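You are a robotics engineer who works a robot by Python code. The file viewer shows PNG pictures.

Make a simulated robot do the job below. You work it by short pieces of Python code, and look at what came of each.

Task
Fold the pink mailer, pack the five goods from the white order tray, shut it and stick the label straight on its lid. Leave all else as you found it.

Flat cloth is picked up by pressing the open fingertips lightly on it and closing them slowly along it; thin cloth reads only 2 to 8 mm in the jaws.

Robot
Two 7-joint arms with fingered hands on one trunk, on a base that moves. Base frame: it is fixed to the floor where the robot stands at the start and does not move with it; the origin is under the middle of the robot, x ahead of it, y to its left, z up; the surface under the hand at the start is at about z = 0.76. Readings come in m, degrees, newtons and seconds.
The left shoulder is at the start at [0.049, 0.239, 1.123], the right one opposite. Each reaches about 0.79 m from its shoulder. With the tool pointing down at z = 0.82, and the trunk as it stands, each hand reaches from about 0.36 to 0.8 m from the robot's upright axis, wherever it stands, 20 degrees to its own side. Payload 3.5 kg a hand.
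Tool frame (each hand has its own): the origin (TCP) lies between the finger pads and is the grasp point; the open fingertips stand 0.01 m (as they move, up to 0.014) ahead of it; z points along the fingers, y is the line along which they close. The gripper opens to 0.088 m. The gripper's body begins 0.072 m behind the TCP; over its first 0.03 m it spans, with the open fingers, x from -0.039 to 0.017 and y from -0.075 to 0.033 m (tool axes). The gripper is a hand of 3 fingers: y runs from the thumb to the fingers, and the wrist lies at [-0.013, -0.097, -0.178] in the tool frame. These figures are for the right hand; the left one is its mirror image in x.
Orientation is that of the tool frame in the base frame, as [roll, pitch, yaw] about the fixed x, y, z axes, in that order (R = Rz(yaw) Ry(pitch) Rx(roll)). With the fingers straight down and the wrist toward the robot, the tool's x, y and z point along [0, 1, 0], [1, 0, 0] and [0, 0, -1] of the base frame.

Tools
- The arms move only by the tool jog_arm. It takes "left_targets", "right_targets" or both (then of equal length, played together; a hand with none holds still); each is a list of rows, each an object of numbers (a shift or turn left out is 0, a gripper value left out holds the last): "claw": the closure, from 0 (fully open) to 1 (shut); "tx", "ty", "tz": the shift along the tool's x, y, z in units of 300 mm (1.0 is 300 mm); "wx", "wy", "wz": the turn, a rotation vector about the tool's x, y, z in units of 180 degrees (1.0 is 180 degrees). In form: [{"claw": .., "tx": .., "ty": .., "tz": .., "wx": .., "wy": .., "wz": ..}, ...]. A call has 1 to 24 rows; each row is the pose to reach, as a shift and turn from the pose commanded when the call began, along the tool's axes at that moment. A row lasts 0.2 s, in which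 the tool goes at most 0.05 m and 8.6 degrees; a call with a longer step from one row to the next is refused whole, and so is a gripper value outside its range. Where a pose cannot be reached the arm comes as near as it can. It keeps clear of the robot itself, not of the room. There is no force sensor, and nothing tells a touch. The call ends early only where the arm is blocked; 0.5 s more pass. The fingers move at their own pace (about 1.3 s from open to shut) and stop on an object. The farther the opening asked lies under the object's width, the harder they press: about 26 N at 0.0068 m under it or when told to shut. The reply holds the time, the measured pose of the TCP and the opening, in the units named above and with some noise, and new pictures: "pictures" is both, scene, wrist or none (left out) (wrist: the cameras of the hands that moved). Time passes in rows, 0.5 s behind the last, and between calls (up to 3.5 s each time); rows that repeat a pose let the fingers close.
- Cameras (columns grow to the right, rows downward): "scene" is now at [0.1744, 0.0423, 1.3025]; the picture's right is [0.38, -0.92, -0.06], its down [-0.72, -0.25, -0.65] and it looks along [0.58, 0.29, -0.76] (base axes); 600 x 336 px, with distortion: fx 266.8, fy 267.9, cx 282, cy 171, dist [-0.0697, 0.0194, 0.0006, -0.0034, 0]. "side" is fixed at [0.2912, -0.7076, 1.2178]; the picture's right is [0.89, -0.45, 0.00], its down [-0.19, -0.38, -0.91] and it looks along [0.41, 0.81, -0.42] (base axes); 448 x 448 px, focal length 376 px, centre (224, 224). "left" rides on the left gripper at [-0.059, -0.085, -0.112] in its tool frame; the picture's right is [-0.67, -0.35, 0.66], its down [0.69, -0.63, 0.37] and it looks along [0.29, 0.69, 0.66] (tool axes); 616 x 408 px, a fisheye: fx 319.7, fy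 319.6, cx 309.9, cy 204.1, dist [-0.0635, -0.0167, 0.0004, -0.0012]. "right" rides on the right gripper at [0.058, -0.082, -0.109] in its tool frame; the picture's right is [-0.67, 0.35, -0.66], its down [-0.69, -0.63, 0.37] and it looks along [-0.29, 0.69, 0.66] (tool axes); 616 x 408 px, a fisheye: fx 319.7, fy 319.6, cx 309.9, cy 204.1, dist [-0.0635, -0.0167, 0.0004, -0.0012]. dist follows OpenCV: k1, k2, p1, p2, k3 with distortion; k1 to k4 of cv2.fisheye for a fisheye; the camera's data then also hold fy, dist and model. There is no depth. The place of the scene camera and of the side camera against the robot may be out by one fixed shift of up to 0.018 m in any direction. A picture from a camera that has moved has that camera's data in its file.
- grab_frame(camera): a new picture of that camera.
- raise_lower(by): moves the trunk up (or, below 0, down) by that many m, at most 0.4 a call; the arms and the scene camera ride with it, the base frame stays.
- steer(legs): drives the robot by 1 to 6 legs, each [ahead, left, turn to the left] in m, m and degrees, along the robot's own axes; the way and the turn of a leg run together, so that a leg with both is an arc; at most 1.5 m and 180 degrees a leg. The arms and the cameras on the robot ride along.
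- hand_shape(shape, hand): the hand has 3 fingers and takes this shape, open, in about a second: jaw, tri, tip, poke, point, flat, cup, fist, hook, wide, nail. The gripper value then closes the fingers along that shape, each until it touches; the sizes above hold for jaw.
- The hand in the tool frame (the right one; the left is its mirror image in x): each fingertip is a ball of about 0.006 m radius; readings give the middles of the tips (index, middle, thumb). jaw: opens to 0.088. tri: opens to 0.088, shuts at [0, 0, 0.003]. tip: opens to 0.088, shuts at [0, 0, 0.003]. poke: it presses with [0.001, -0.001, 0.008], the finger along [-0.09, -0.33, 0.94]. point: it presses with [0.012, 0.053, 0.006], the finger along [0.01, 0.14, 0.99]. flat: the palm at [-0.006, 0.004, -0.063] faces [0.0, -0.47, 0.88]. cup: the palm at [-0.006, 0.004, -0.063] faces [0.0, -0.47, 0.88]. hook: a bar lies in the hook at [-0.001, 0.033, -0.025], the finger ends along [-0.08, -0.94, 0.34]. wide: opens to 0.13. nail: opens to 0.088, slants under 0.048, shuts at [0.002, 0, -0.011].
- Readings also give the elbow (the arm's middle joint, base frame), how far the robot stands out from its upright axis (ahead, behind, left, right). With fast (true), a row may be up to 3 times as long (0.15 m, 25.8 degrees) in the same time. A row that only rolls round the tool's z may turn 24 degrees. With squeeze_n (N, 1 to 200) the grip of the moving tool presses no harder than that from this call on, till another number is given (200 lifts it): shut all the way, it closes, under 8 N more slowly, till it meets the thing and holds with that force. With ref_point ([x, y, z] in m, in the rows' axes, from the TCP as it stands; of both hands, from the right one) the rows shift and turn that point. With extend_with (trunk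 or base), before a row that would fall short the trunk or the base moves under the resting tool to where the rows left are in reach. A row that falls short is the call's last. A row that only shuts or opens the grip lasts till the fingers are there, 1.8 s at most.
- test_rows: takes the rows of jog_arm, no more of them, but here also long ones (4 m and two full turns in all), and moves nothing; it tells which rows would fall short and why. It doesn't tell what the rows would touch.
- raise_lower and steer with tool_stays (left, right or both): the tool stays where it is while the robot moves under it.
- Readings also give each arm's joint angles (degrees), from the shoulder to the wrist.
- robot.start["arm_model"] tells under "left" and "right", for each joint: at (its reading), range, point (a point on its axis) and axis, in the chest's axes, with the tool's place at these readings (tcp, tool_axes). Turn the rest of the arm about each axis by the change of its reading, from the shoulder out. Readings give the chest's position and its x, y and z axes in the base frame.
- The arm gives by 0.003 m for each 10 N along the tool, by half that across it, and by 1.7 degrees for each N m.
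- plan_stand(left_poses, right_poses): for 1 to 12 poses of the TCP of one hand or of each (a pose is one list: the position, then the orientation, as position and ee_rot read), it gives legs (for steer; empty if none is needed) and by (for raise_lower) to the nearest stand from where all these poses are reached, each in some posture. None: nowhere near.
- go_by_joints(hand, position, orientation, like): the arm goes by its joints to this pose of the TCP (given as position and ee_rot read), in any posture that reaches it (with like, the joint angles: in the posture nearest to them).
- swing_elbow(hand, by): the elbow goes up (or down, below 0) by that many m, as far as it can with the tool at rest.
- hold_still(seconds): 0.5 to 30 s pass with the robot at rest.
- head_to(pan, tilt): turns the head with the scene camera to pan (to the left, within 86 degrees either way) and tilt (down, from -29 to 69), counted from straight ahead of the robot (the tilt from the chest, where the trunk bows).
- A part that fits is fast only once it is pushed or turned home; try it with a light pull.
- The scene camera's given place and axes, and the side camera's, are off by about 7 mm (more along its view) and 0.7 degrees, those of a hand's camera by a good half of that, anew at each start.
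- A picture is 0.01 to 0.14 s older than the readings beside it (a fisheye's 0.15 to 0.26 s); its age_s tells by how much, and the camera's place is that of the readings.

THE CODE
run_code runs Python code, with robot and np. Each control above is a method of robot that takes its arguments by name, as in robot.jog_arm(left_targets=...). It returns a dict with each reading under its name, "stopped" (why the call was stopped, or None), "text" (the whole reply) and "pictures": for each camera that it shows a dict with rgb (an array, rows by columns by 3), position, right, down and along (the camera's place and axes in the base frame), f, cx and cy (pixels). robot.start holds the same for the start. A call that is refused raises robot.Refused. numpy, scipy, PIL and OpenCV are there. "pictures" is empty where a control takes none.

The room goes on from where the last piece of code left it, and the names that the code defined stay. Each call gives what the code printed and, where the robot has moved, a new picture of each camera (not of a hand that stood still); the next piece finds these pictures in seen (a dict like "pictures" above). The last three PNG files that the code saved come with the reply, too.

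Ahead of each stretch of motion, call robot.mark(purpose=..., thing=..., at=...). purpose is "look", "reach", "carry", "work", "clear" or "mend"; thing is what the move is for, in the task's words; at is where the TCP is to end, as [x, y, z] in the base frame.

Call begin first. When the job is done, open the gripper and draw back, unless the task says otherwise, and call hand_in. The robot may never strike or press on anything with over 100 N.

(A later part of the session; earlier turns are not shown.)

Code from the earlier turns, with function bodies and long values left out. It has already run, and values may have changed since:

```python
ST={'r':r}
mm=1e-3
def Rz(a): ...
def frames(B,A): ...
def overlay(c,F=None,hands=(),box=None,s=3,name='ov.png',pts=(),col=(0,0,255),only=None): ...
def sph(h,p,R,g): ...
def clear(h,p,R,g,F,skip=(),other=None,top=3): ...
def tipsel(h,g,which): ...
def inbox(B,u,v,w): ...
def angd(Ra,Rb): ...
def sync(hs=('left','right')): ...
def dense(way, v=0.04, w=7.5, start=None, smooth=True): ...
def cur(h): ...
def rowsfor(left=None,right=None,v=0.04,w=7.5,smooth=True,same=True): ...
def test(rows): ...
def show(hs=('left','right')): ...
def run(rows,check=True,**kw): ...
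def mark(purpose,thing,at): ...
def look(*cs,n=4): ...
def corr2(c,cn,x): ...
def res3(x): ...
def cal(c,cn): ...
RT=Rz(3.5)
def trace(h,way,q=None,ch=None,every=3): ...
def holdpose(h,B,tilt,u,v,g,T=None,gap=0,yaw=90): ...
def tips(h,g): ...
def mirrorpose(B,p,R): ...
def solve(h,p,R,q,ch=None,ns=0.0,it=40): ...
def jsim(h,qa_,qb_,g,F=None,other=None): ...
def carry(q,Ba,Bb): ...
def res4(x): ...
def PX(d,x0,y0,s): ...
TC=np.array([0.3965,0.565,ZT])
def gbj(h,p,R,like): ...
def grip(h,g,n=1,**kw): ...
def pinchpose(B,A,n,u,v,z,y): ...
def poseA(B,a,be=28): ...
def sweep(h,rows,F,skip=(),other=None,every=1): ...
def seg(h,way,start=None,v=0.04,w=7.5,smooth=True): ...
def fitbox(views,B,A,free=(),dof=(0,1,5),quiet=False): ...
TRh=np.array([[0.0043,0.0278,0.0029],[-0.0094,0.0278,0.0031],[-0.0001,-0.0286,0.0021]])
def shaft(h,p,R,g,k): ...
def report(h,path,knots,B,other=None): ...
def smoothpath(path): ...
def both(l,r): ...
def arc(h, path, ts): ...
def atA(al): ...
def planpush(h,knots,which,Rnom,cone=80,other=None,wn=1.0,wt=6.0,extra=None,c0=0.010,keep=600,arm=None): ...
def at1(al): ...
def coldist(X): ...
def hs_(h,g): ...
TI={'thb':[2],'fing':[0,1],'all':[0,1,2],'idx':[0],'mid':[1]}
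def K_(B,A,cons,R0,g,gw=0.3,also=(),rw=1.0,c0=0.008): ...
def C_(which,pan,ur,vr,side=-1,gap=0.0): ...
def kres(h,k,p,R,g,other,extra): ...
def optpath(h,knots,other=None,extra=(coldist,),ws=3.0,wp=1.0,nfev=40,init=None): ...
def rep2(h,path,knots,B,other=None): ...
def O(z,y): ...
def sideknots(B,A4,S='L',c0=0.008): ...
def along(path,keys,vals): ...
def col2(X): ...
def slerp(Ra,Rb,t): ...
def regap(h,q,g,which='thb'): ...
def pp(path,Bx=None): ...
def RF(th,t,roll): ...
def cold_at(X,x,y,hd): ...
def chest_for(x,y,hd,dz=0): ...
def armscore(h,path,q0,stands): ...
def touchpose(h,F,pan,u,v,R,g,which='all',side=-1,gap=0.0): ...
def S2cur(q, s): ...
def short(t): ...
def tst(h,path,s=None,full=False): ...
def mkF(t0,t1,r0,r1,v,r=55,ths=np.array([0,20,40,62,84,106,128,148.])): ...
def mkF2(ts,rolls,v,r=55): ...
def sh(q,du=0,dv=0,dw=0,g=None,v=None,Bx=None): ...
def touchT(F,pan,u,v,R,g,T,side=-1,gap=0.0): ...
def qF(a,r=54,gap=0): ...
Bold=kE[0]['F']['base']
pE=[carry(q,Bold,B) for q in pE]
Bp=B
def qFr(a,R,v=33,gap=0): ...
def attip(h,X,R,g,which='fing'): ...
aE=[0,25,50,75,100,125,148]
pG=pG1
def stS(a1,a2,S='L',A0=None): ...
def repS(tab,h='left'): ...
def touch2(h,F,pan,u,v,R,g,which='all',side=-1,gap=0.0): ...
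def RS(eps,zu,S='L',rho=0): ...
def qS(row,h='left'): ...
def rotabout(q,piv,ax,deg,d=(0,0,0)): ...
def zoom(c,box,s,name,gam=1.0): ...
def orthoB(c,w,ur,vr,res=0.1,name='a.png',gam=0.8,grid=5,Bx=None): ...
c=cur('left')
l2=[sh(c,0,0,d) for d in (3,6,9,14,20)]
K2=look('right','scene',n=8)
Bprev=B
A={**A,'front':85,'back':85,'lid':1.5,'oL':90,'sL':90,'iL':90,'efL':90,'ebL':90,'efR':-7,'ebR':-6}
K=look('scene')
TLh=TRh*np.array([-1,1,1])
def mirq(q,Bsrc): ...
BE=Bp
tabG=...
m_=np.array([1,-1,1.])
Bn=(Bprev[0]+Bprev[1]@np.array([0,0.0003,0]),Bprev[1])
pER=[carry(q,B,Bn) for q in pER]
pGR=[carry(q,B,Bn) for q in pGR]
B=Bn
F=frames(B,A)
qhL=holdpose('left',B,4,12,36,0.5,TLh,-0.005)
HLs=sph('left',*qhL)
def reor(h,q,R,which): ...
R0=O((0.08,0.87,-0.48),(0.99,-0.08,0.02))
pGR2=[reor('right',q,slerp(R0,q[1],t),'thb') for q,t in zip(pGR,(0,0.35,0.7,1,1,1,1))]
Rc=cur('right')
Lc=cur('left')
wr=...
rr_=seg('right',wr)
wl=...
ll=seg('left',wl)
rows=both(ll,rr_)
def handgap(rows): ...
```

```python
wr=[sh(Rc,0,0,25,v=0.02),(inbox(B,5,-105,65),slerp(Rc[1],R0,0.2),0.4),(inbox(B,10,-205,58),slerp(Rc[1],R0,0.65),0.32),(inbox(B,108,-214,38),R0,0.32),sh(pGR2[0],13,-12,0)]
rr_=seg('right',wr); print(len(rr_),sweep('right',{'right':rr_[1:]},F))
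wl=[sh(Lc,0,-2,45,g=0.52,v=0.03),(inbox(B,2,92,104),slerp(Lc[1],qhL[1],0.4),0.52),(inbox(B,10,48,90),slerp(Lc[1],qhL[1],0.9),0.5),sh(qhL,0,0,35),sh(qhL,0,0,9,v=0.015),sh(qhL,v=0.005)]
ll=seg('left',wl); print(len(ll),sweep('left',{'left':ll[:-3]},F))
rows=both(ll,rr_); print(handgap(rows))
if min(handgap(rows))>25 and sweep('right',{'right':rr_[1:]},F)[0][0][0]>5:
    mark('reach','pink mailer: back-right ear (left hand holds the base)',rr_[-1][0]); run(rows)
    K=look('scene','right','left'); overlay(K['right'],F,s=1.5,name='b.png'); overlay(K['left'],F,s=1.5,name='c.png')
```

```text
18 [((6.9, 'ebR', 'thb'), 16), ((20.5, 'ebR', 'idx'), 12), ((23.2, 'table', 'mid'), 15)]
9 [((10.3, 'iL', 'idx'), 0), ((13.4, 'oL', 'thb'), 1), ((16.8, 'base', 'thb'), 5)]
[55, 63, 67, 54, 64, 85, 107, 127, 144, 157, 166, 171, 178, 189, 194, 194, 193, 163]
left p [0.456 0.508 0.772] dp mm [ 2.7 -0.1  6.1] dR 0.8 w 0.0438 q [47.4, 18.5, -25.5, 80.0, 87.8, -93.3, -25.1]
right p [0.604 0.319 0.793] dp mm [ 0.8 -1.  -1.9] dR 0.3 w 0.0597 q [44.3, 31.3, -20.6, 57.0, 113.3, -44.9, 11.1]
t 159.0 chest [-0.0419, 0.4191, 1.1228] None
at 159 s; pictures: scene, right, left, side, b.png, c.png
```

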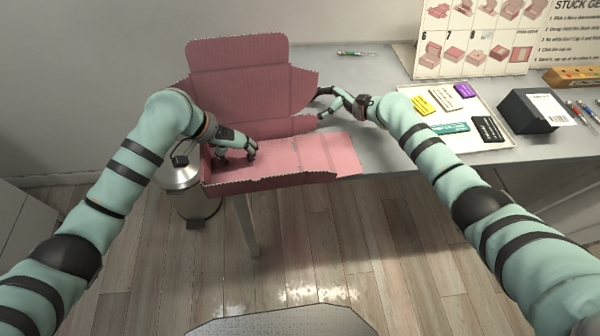

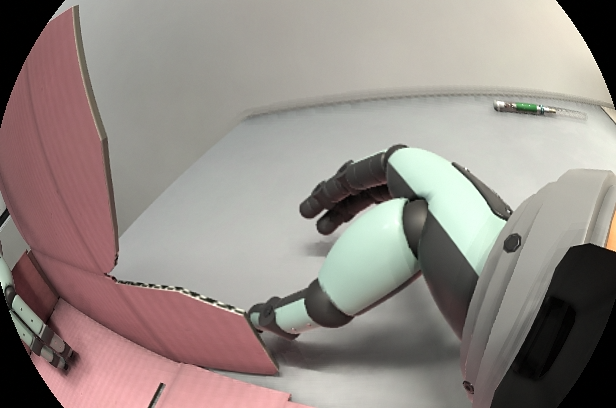

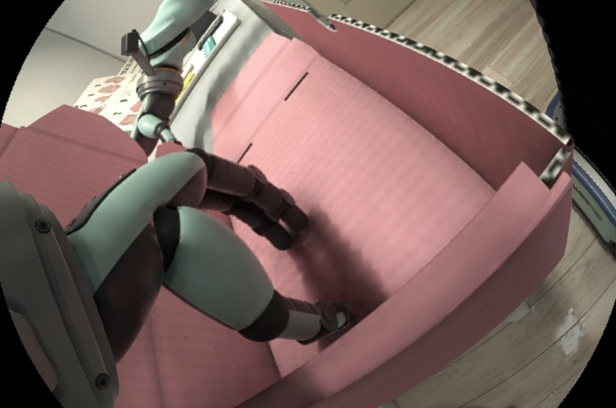

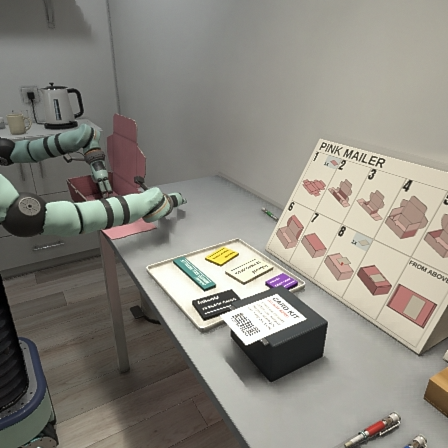

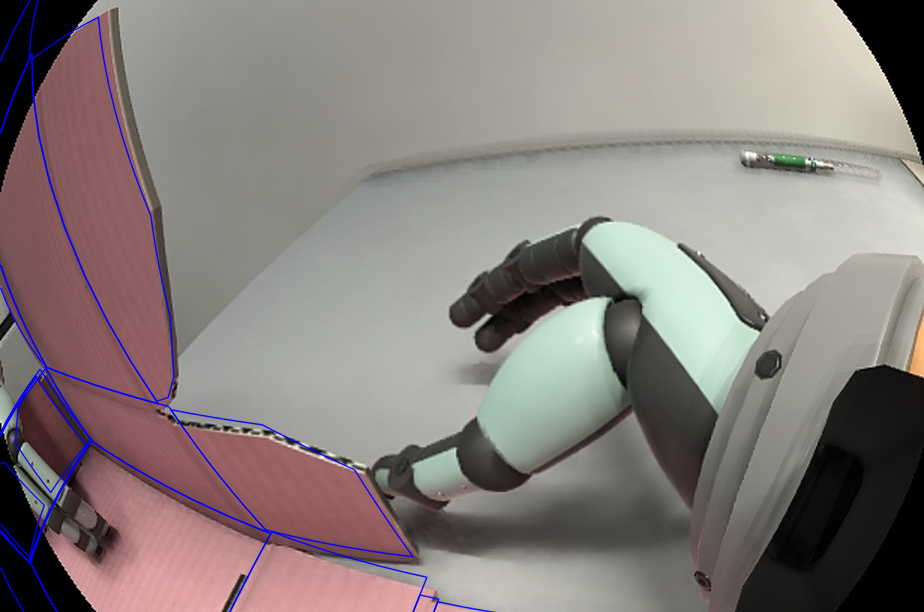

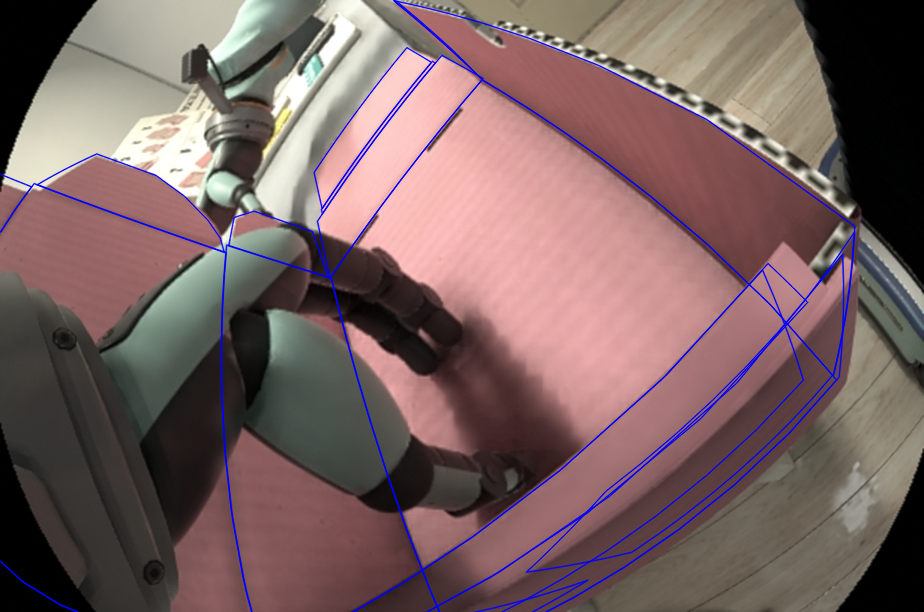

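```python
qe=sh(pGR2[6],-1,0,0,g=0.75)
r2=seg('right',[sh(pGR2[0],4,0,0,v=0.015)]+[q+(0.013,) for q in pGR2[1:6]]+[qe+(0.006,)]); r2+= [r2[-1]]; print(len(r2))
mark('work','pink mailer: fold back-right ear in',r2[-1][0]); ok=run({'right':r2}); show(('left',))
print(ST['r']['right_fingertips'])
K=look('scene','right','left')
F4=frames(B,{**A,'back':87,'lid':0,'ebR':160})
overlay(K['scene'],F4,box=(180,60,380,220),s=5,name='a.png');overlay(K['right'],F4,s=1.5,name='c.png');
```

```text
13
right p [0.524 0.409 0.799] dp mm [ 2.2 -0.4 -0.8] dR 0.3 w 0.0176 q [38.6, 23.4, -19.6, 64.4, 122.5, -52.8, 7.9]
t 162.1 chest [-0.0418, 0.4193, 1.1228] None
left p [0.456 0.508 0.773] dp mm [2.6 0.  7.4] dR 0.7 w 0.0446 q [47.4, 18.5, -25.3, 80.0, 88.0, -93.2, -25.3]
t 162.1 chest [-0.0418, 0.4193, 1.1228] None
[[0.0045, 0.011, 0.0019], [-0.0092, 0.0132, 0.0022], [-0.0003, -0.0078, 0.0006]]
at 163 s; pictures: scene, right, side, a.png, c.png
```

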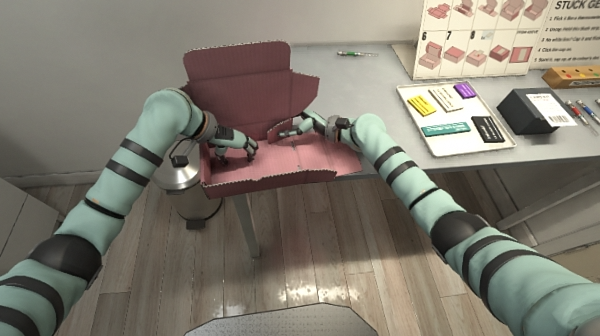

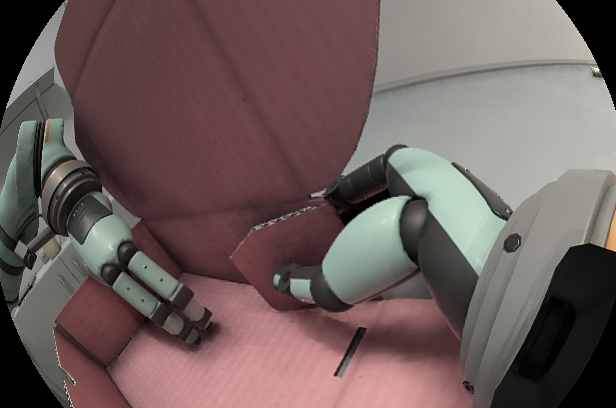

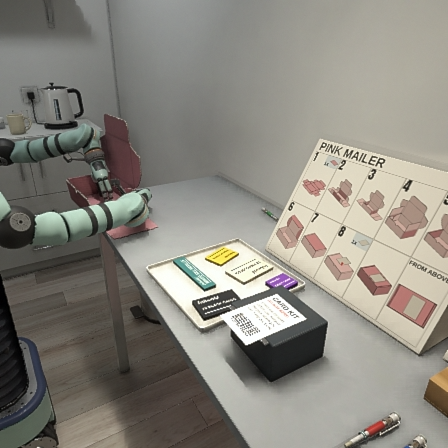

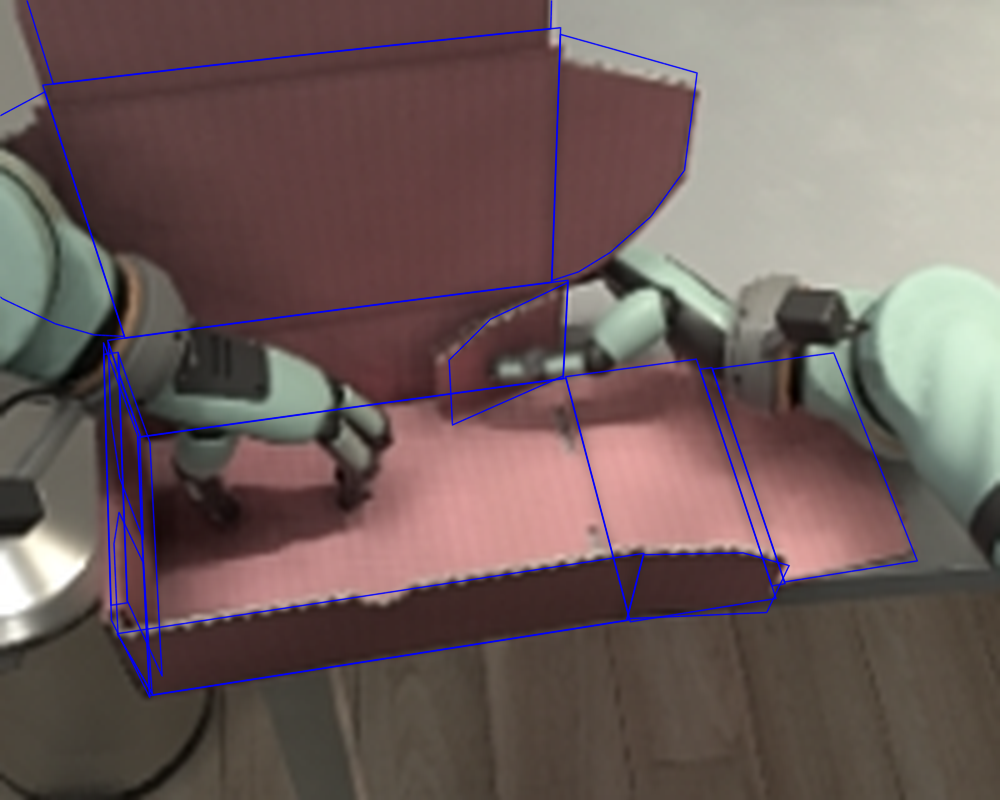

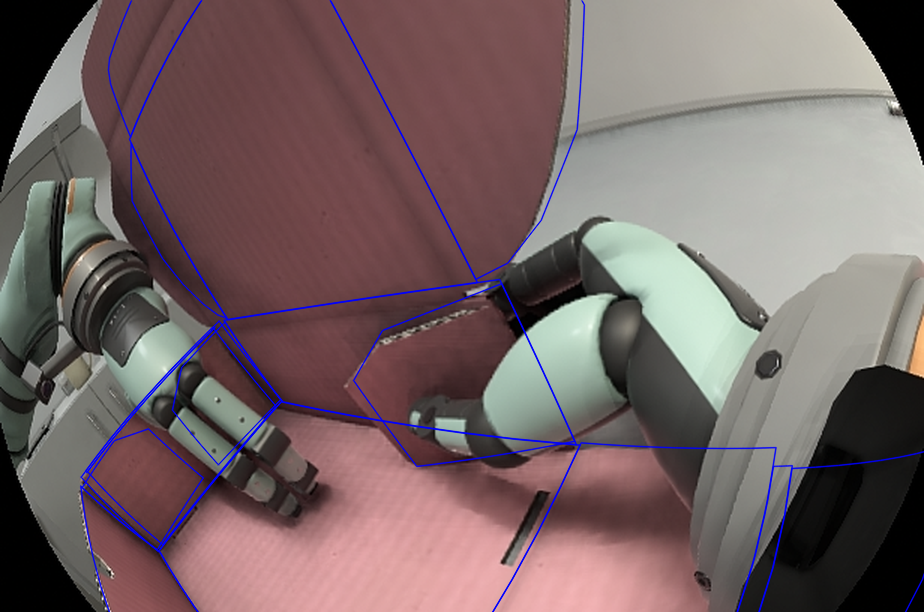

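```python
way=[(pGR2[5][0],pGR2[5][1],0.45,0.012),sh(pGR2[4],0,-2,0,g=0.3,v=0.015),sh(pGR2[3],0,-6,2,g=0.3,v=0.018),sh(pGR2[2],-6,-30,8,g=0.3,v=0.025)]
r1=seg('right',way)
Ra=r1[-1][1]; Rb=pER[0][1]
way2=[(inbox(B,0,-215,55),slerp(Ra,Rb,0.35),0.28),(inbox(B,-105,-215,45),slerp(Ra,Rb,0.8),0.27),(inbox(B,-140,-185,32),Rb,0.27),sh(pER[0],-18,0,0)]
r2=seg('right',way2,start=r1[-1])
F4=frames(B,{**A,'ebR':88}); print(len(r1),len(r2),sweep('right',{'right':r2},F4))
print(test({'right':r1+r2}))
```

```text
6 11 [((12.6, 'efR', 'mid'), 10), ((21.8, 'efR', 'idx'), 9), ((30.7, 'efR', 'thb'), 5)]
every row is in reach
at 163 s; pictures: scene, side
```

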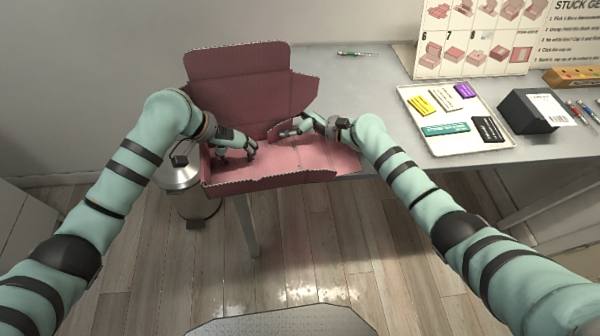

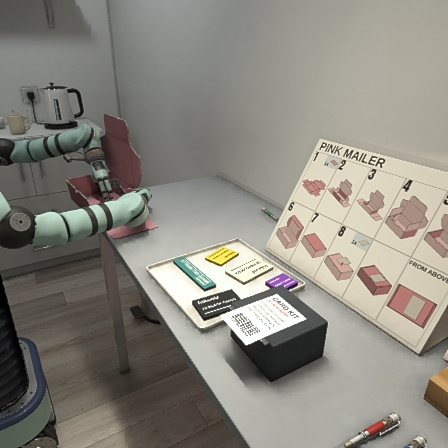

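```python
mark('reach','pink mailer: front-right ear',r2[-1][0]); ok=run({'right':r1+r2}); show(('left',))
K=look('scene','right','left')
overlay(K['scene'],F4,box=(180,60,380,220),s=5,name='a.png');overlay(K['left'],F4,box=(130,0,400,250),s=3.5,name='b.png');overlay(K['right'],F4,s=1.5,name='c.png');
```

```text
right p [0.332 0.308 0.79 ] dp mm [-0.3 -0.3 -0.2] dR 0.5 w 0.0613 q [3.9, 22.2, -40.3, 134.7, -4.0, -100.9, 94.4]
t 166.4 chest [-0.0449, 0.418, 1.1211] None
left p [0.454 0.509 0.774] dp mm [0.8 0.6 8. ] dR 0.5 w 0.0438 q [47.5, 18.5, -25.3, 79.8, 88.2, -93.3, -25.4]
t 166.4 chest [-0.0449, 0.418, 1.1211] None
at 166 s; pictures: scene, right, side, a.png, b.png, c.png
```

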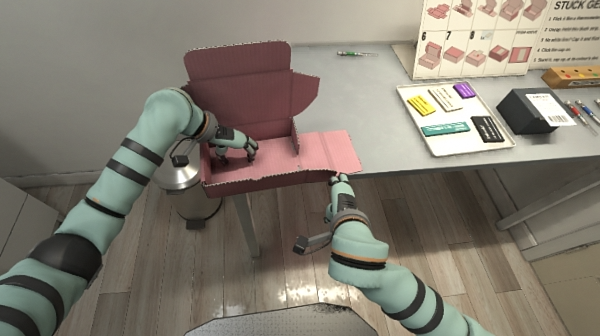

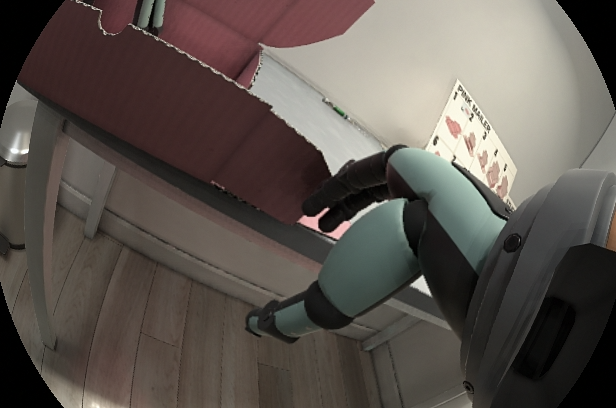

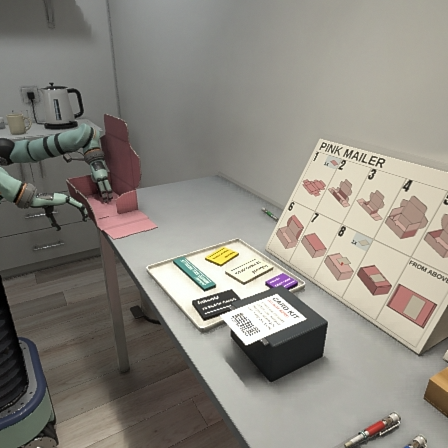

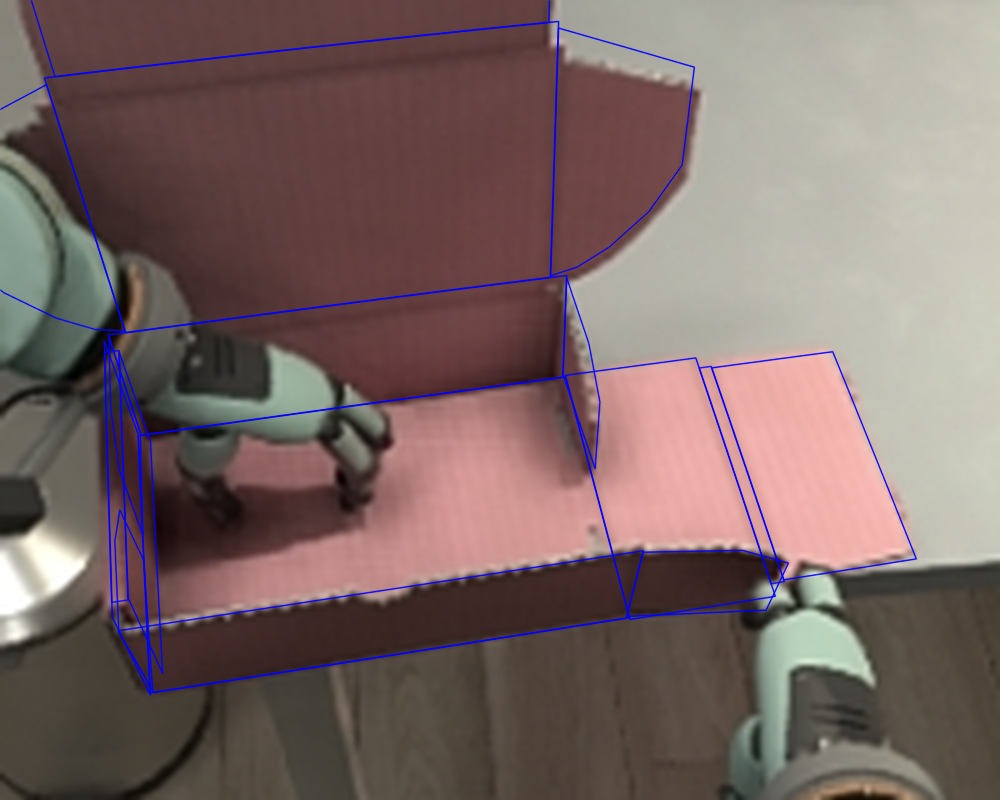

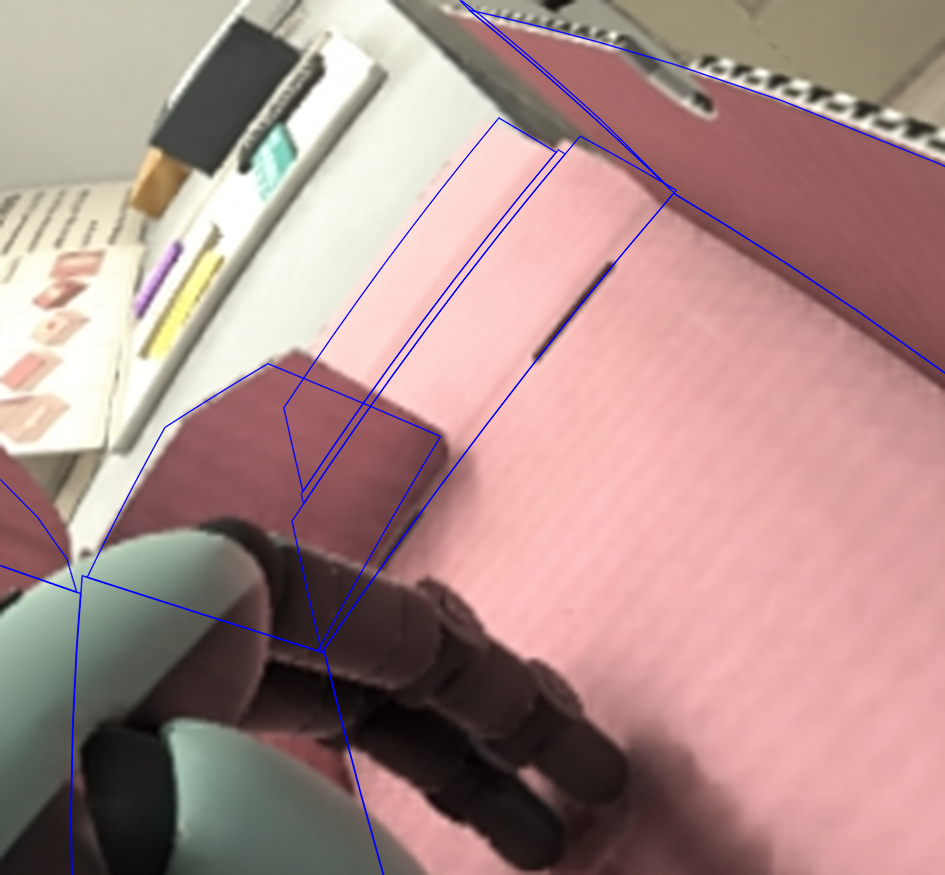

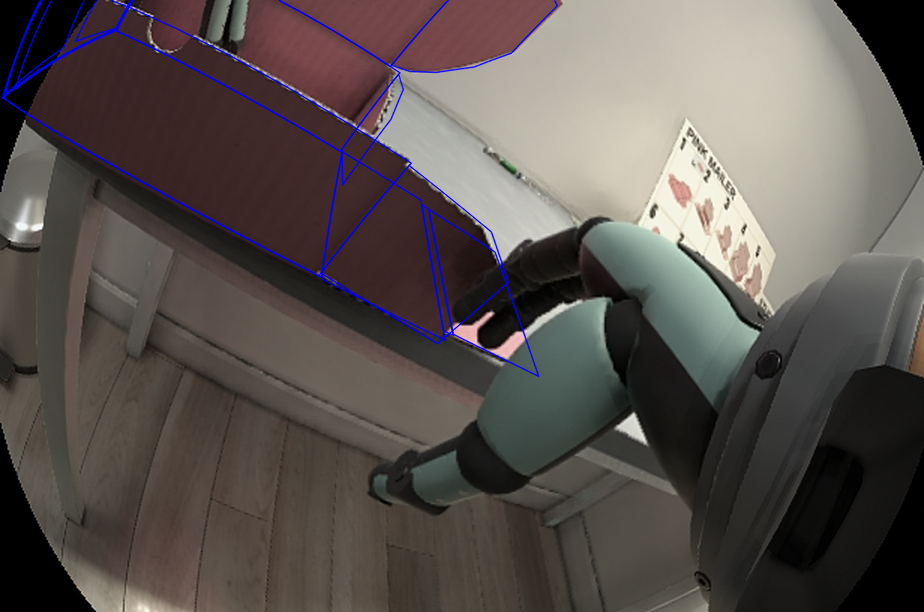

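```python
A={**A,'back':89.5,'lid':2,'ebR':92}
def edge_u(Bx,v):
    a=(TC-Bx[0])@Bx[1]; d=(RT[:,1])@Bx[1]; t=(v*mm-a[1])/d[1]; return (a[0]+t*d[0])*1000
pv=inbox(B,0,60,0)
def Bturn(s,ang=-12,dv=-28):
    Q=Rz(ang*s); return (pv+Q@(B[0]-pv)+B[1]@np.array([0,dv*s,0])*mm,Q@B[1])
B5=Bturn(1); print([round(edge_u(B5,v)) for v in (110,36,0,-103,-125,-228)], (TC-B5[0])@B5[1]*1000)
def mkS(Bx,Ax,u0=-48,u1=-32,zu0=0.35,rho0=58):
    global B,A
    Bs,As=B,A; B,A=Bx,Ax
    tab=np.array([
 (0,0,15,zu0,42,u0,.38,rho0),(15,12,15,zu0,42,u0,.38,rho0*.9),(30,25,11,zu0*.95,41,u0,.38,rho0*.75),(45,37,3,zu0*.85,40,u0*.8+u1*.2,.38,rho0*.55),(60,48,-9,zu0*.7,40,u0*.55+u1*.45,.38,rho0*.35),(75,53,-22,zu0*.55,40,u0*.3+u1*.7,.38,rho0*.2),(88,60,-36,.14,42,u1,.38,rho0*.08),(90,90,-55,.08,43,u1,.40,0),(90,120,-68,.05,46,u1,.50,0),(90,145,-74,.04,52,u1,.58,0)])
    out=[qS(r,'right') for r in tab]; B,A=Bs,As
    return [o[0] for o in out],[o[1] for o in out]
A5={**A,'efR':88}
pSR,FSR=mkS(B5,A5)
HL5=sph('left',*carry(qhL,B,B5))
for q,Fk in zip(pSR,FSR): print(np.round((q[0]-B5[0])@B5[1]*1000),clear('right',*q,Fk,skip=(('iR','idx'),('iR','mid'),('oR','thb')),other=HL5,top=3))
seq=pER[::2]+[carry(pER[6],B,B5),carry(pER[3],B,B5),carry(sh(pER[1],-30,-30,0),B,B5),(inbox(B5,-130,-240,-10),slerp(carry(pER[1],B,B5)[1],pSR[0][1],0.7),0.38),sh(pSR[0],-20,-10,-15,Bx=B5)]+pSR
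print(tst('right',seq,full=True)); print(tst('left',[carry(qhL,B,B5)]))
```

```text
[-48, -39, -35, -22, -19, -6] [-49.619 119.548  -0.8  ]
[ -76. -216.  -27.] [(30.3, 'table', 'mid'), (35.8, 'sR', 'idx'), (37.1, 'iR', 'palm')]
[ -74. -214.   12.] [(35.7, 'sR', 'mid'), (36.7, 'sR', 'thb'), (37.4, 'iR', 'thb')]
[ -71. -197.   45.] [(24.3, 'sR', 'thb'), (25.5, 'iR', 'thb'), (32.7, 'sR', 'mid')]
[ -63. -172.   67.] [(11.1, 'sR', 'thb'), (15.6, 'iR', 'thb'), (31.2, 'sR', 'mid')]
[ -54. -145.   77.] [(7.4, 'sR', 'thb'), (12.9, 'iR', 'thb'), (29.9, 'efR', 'thb')]
[ -46. -121.   81.] [(9.4, 'sR', 'thb'), (14.6, 'efR', 'thb'), (15.4, 'iR', 'thb')]
[-37. -98.  79.] [(0.1, 'efR', 'thb'), (8.9, 'sR', 'thb'), (14.4, 'iR', 'thb')]
[-34. -90.  66.] [(1.0, 'efR', 'thb'), (8.0, 'sR', 'thb'), (13.7, 'iR', 'thb')]
[-34. -87.  49.] [(-1.7, 'efR', 'thb'), (3.6, 'sR', 'thb'), (10.0, 'iR', 'thb')]
[-34. -92.  30.] [(0.6, 'efR', 'thb'), (4.6, 'sR', 'thb'), (10.5, 'iR', 'thb')]
every row is in reach
right fingertips at the last pose, as now bent (base frame): [[0.397, 0.388, 0.797], [0.411, 0.387, 0.798], [0.397, 0.315, 0.778]]
OK
at 166 s; pictures: scene, side
```

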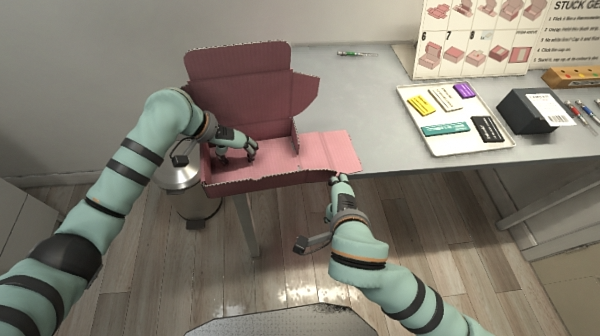

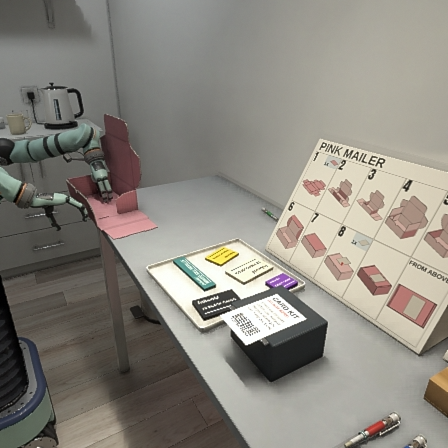

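```python
pe=pER[:6]+[sh(pER[6],1,0,0,g=0.64)]
r2=seg('right',[q+(0.012,) for q in pe]); print(len(r2))
mark('work','pink mailer: fold front-right ear in',r2[-1][0]); ok=run({'right':r2}); show(('left',))
print(ST['r']['right_fingertips'])
K=look('scene','right','left')
F4=frames(B,{**A,'front':88,'efR':160})
overlay(K['scene'],F4,box=(180,110,380,230),s=5,name='a.png');overlay(K['left'],F4,box=(200,0,420,150),s=4.5,name='b.png');
```

```text
12
right p [0.394 0.39  0.799] dp mm [-1.3 -1.1 -1.5] dR 0.3 w 0.0286 q [14.0, 29.0, -36.4, 123.7, 6.8, -61.4, 89.9]
t 169.3 chest [-0.0449, 0.4194, 1.1215] None
left p [0.456 0.509 0.773] dp mm [2.  0.8 7.2] dR 0.6 w 0.0431 q [47.4, 18.5, -25.2, 79.7, 88.1, -93.1, -25.6]
t 169.3 chest [-0.0449, 0.4194, 1.1215] None
[[0.0039, 0.0137, 0.0004], [-0.0091, 0.0195, 0.0019], [-0.0004, -0.0093, -0.0003]]
at 169 s; pictures: scene, right, side, a.png, b.png
```

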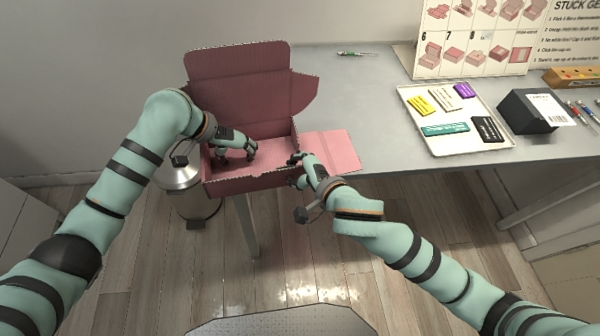

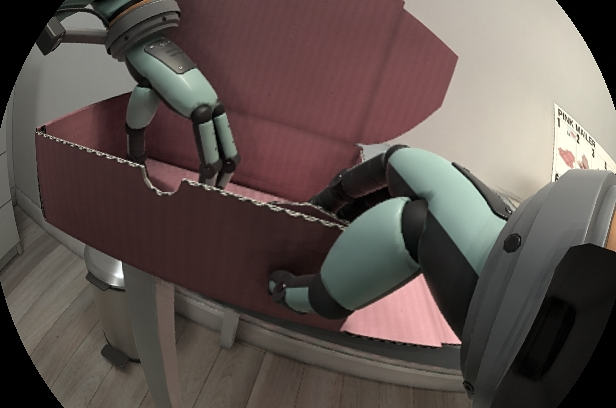

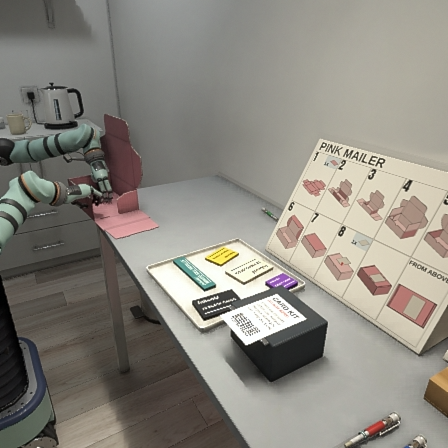

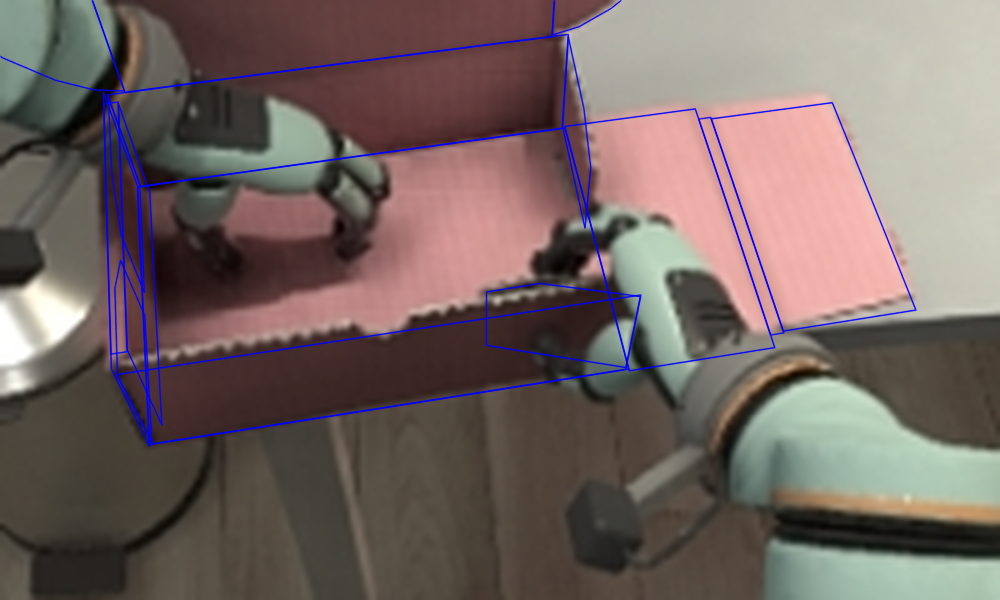

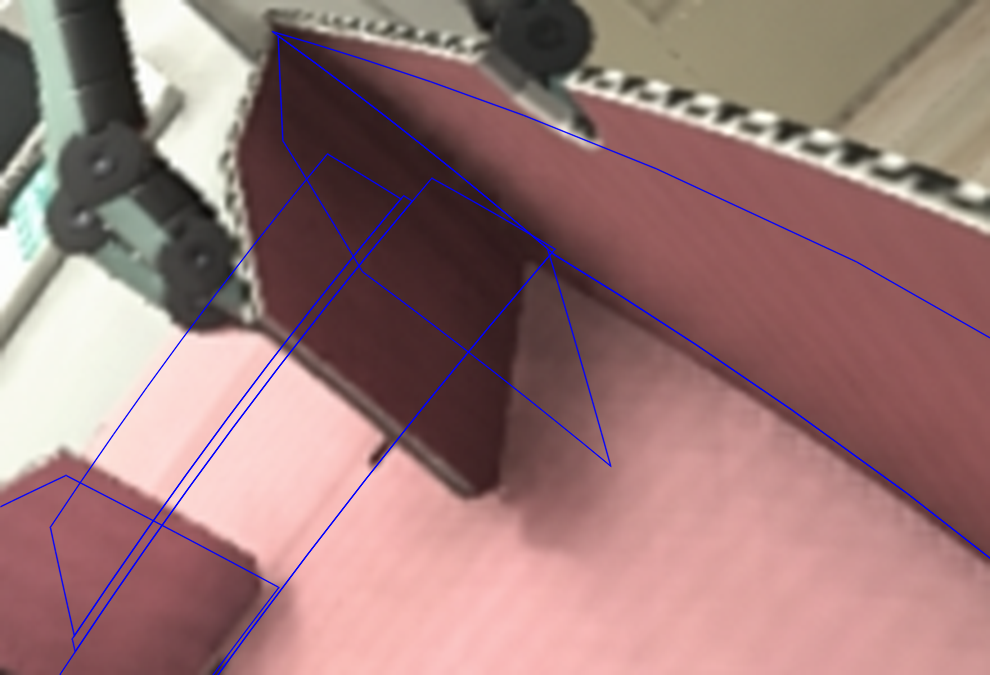

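```python
r=robot.hold_still(seconds=0.5); ST['r']=r; print(r['right_fingertips'],r['right_gripper_width']); show()
K=look('scene','right','left')
F4=frames(B,{**A,'front':90,'efR':155})
overlay(K['scene'],F4,box=(180,110,380,230),s=5,name='a.png');overlay(K['left'],F4,box=(200,0,420,150),s=4.5,name='b.png');
```

```text
[[0.0049, 0.0156, 0.0034], [-0.0082, 0.0164, 0.0016], [0.0006, -0.0124, 0.0009]] 0.0206
left p [0.456 0.509 0.773] dp mm [1.9 0.4 7.5] dR 0.7 w 0.0428 q [47.5, 18.4, -25.4, 79.7, 87.9, -93.2, -25.3]
right p [0.394 0.39  0.8  ] dp mm [-0.7 -1.6 -0.5] dR 0.2 w 0.0206 q [14.1, 29.1, -36.3, 123.7, 6.9, -61.4, 89.9]
t 169.9 chest [-0.045, 0.419, 1.1216] None
at 170 s; pictures: scene, right, side, a.png, b.png
```

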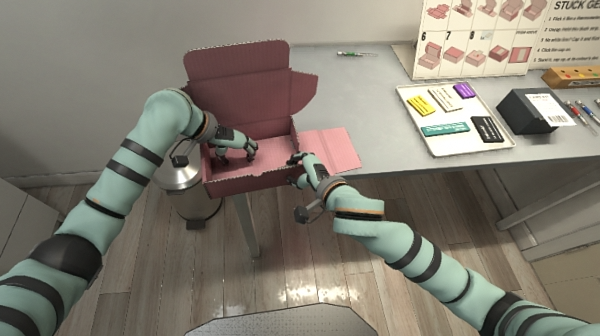

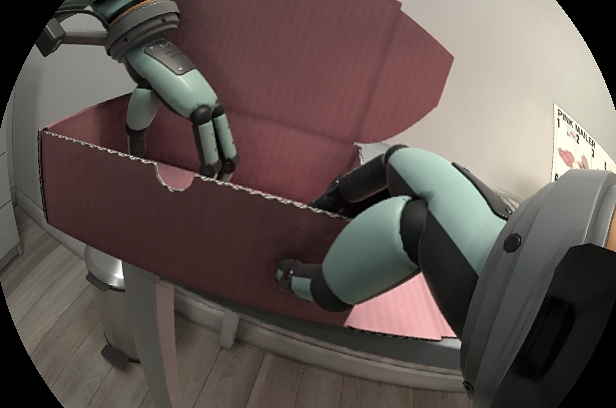

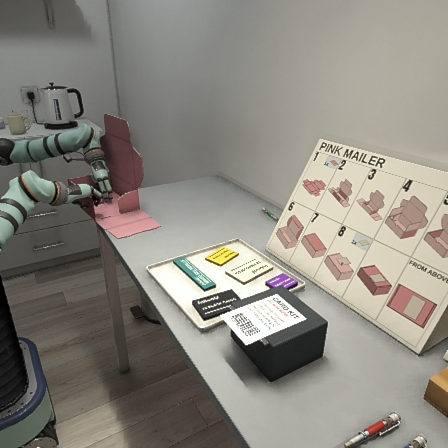

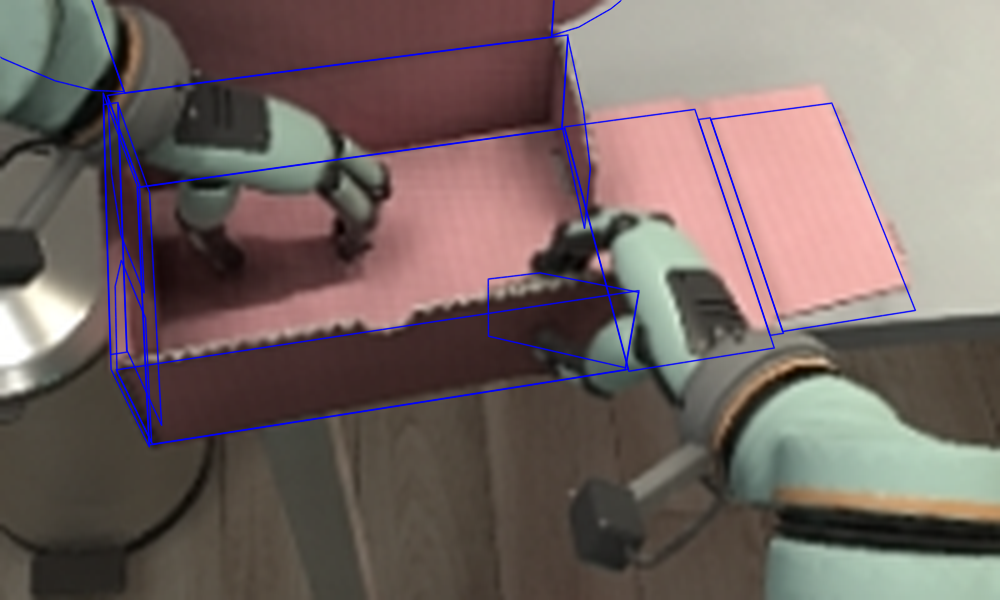

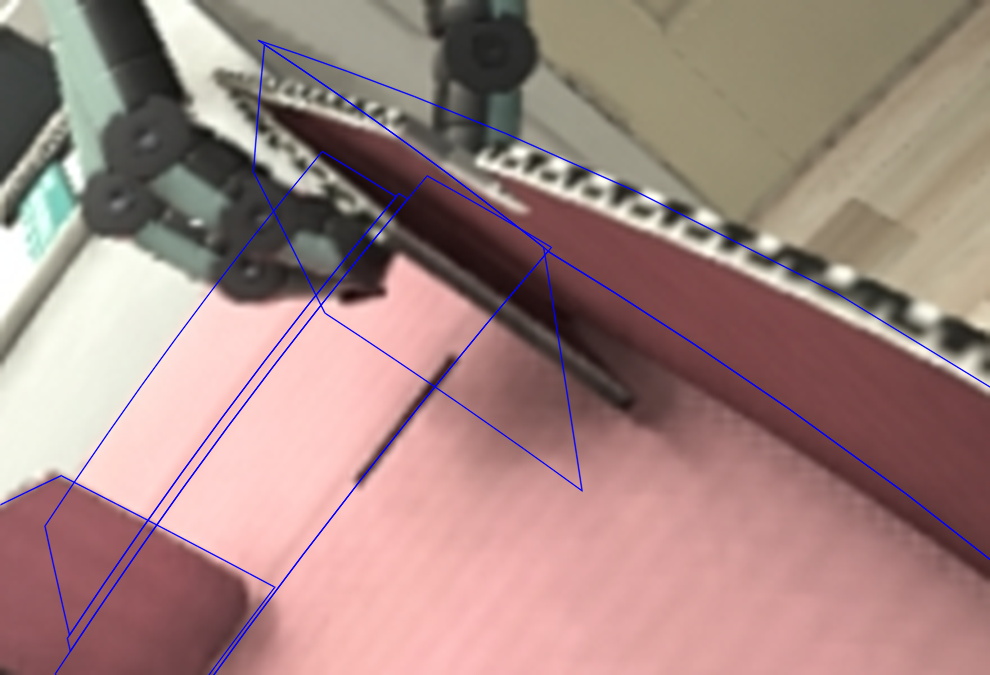

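```python
v2=(K['scene'],PX(dict(IFR=(906,287),IBR=(823,87),BFL=(150,442),BBR=(556,122),OBR=(686,96),FTL=(118,360)),180,110,5))
B4,A4=fitbox([v2],B,{**A,'front':91},free=('front',))
def Bmix(Ba,Bb,s): return (Ba[0]+(Bb[0]-Ba[0])*s,slerp(Ba[1],Bb[1],s))
Rc=cur('right'); Lc=cur('left'); Ll=sh(Lc,0,0,6)
ss=[0.08,0.25,0.5,0.75,0.92,1.0]
rows={'left':[sh(Lc,0,0,4),Ll]+[carry(Ll,B4,Bmix(B4,B5,s)) for s in ss],'right':[Rc,Rc]+[carry(Rc,B4,Bmix(B4,B5,s)) for s in ss]}
mark('carry','pink mailer: turn so the right flap overhangs',rows['right'][-1][0]); ok=run(rows)
K=look('scene','right','left')
F4=frames(B5,{**A,'front':90,'efR':168})
overlay(K['scene'],F4,box=(180,90,400,240),s=4.5,name='a.png');overlay(K['left'],F4,s=1.5,name='b.png');
```

```text
box [0.451 0.473 0.761] rpy [ 0.  0. 10.] {'back': 89.5, 'lid': 2.0, 'ebL': 90.0, 'ebR': 92.0, 'oL': 90.0, 'front': 92.5, 'efL': 90.0, 'efR': -7.0, 'sL': 90.0, 'iL': 90.0} res [0.8 0.6 0.2 0.8 0.3 0. ]
left p [0.451 0.479 0.773] dp mm [1.7 2.4 1.3] dR 0.4 w 0.0432 q [52.3, 15.1, -27.8, 72.5, 95.2, -98.1, -34.9]
right p [0.366 0.377 0.799] dp mm [ 1.  -0.4 -1.8] dR 0.2 w 0.032 q [4.2, 19.3, -37.2, 128.4, -9.0, -71.4, 97.2]
t 172.0 chest [-0.0436, 0.4188, 1.1216] None
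at 172 s; pictures: scene, right, left, side, a.png, b.png
```

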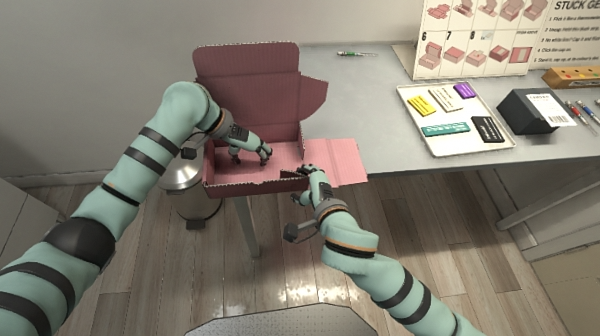

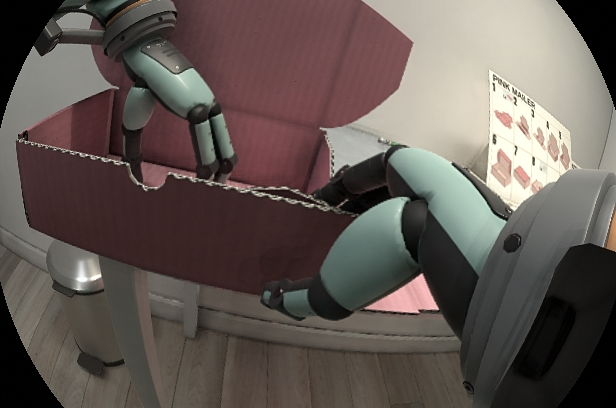

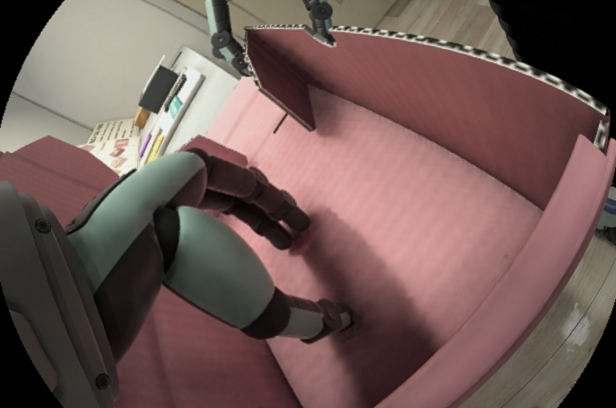

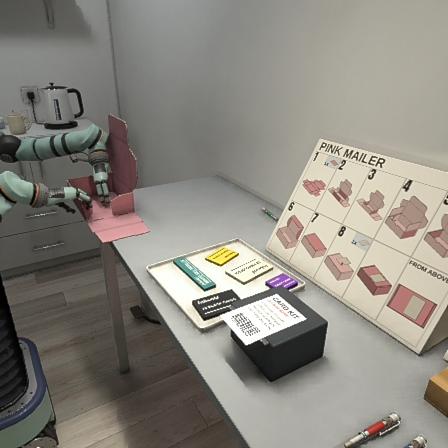

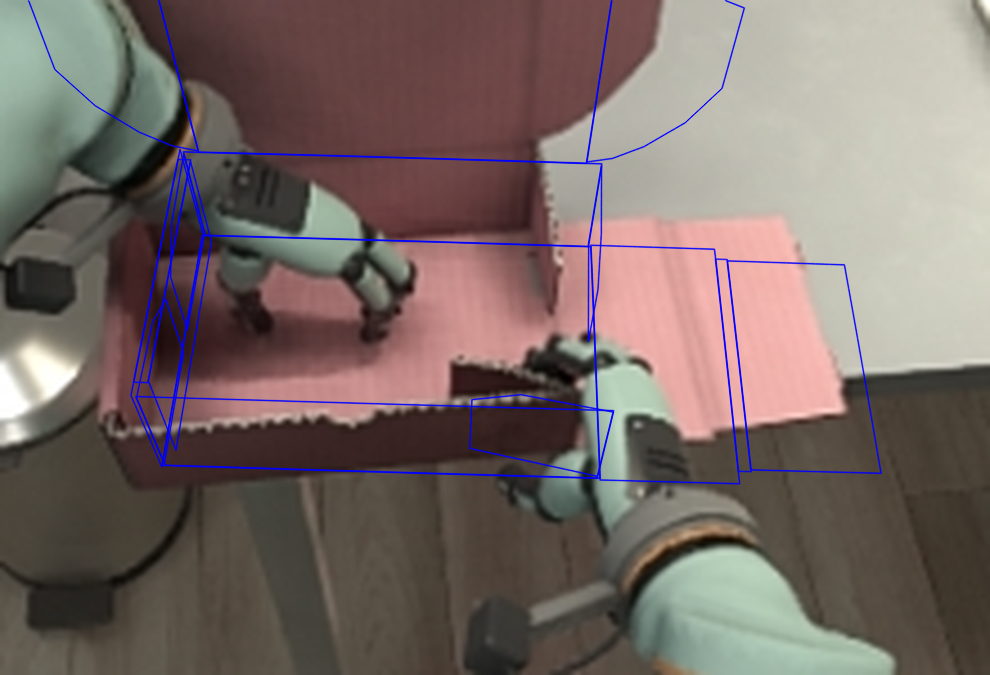

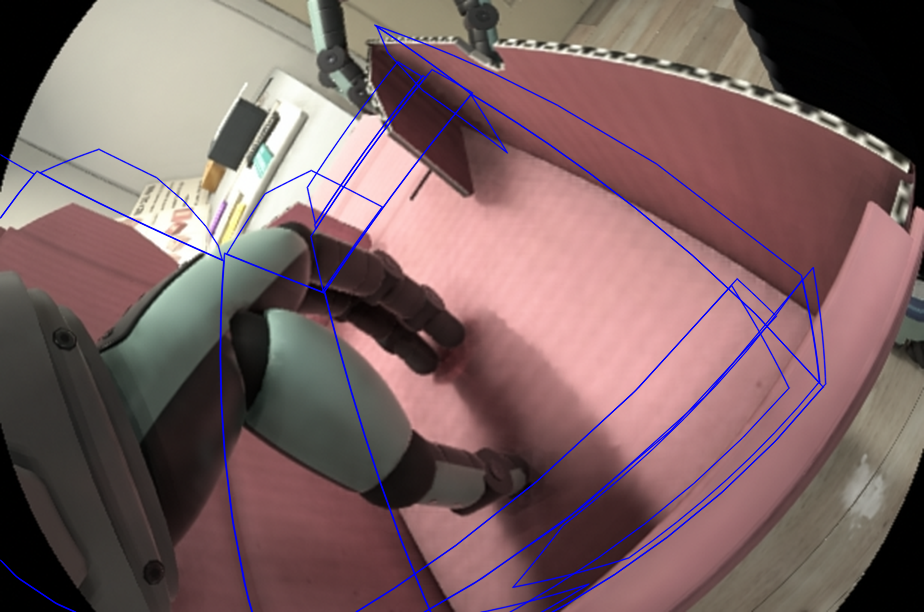

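```python
v2=(K['scene'],PX(dict(BFL=(141,487),FTL=(113,432),IFR=(847,412),IBR=(786,216),OBR=(657,217),OFR=(716,438),BBR=(533,229),EFbR=(451,395)),180,90,4.5))
B6,A6=fitbox([v2],B5,{**A,'front':88,'efR':150},free=('front','efR'))
print([round(edge_u(B6,v)) for v in (110,36,0,-103,-125,-228)], (TC-B6[0])@B6[1]*1000)
pp([cur('left'),cur('right')],B6); print(ST['r']['right_fingertips'])
F4=frames(B6,A6); overlay(K['left'],F4,s=1.5,name='b.png'); overlay(K['right'],F4,s=1.5,name='c.png');
```

```text
box [0.441 0.462 0.761] rpy [0. 0. 4.] {'back': 89.5, 'lid': 2.0, 'ebL': 90.0, 'ebR': 92.0, 'oL': 90.0, 'front': 85.2, 'efL': 90.0, 'efR': 148.8, 'sL': 90.0, 'iL': 90.0} res [0.4 0.5 0.2 0.3 0.6 0.6 1.5 1.6]
[-37, -37, -38, -39, -39, -40] [-36.821 105.819  -0.8  ]
[ 9. 14. 10.] z [ 0.06 -0.03 -1.  ] y [-0.16 -0.99  0.02] g 0.50
[-82. -79.  39.] z [ 0.45  0.41 -0.79] y [ 0.88 -0.33  0.33] g 0.64
[[0.0054, 0.0246, 0.0034], [-0.0094, 0.0212, 0.004], [0.001, -0.0226, 0.0024]]
at 172 s; pictures: b.png, c.png
```

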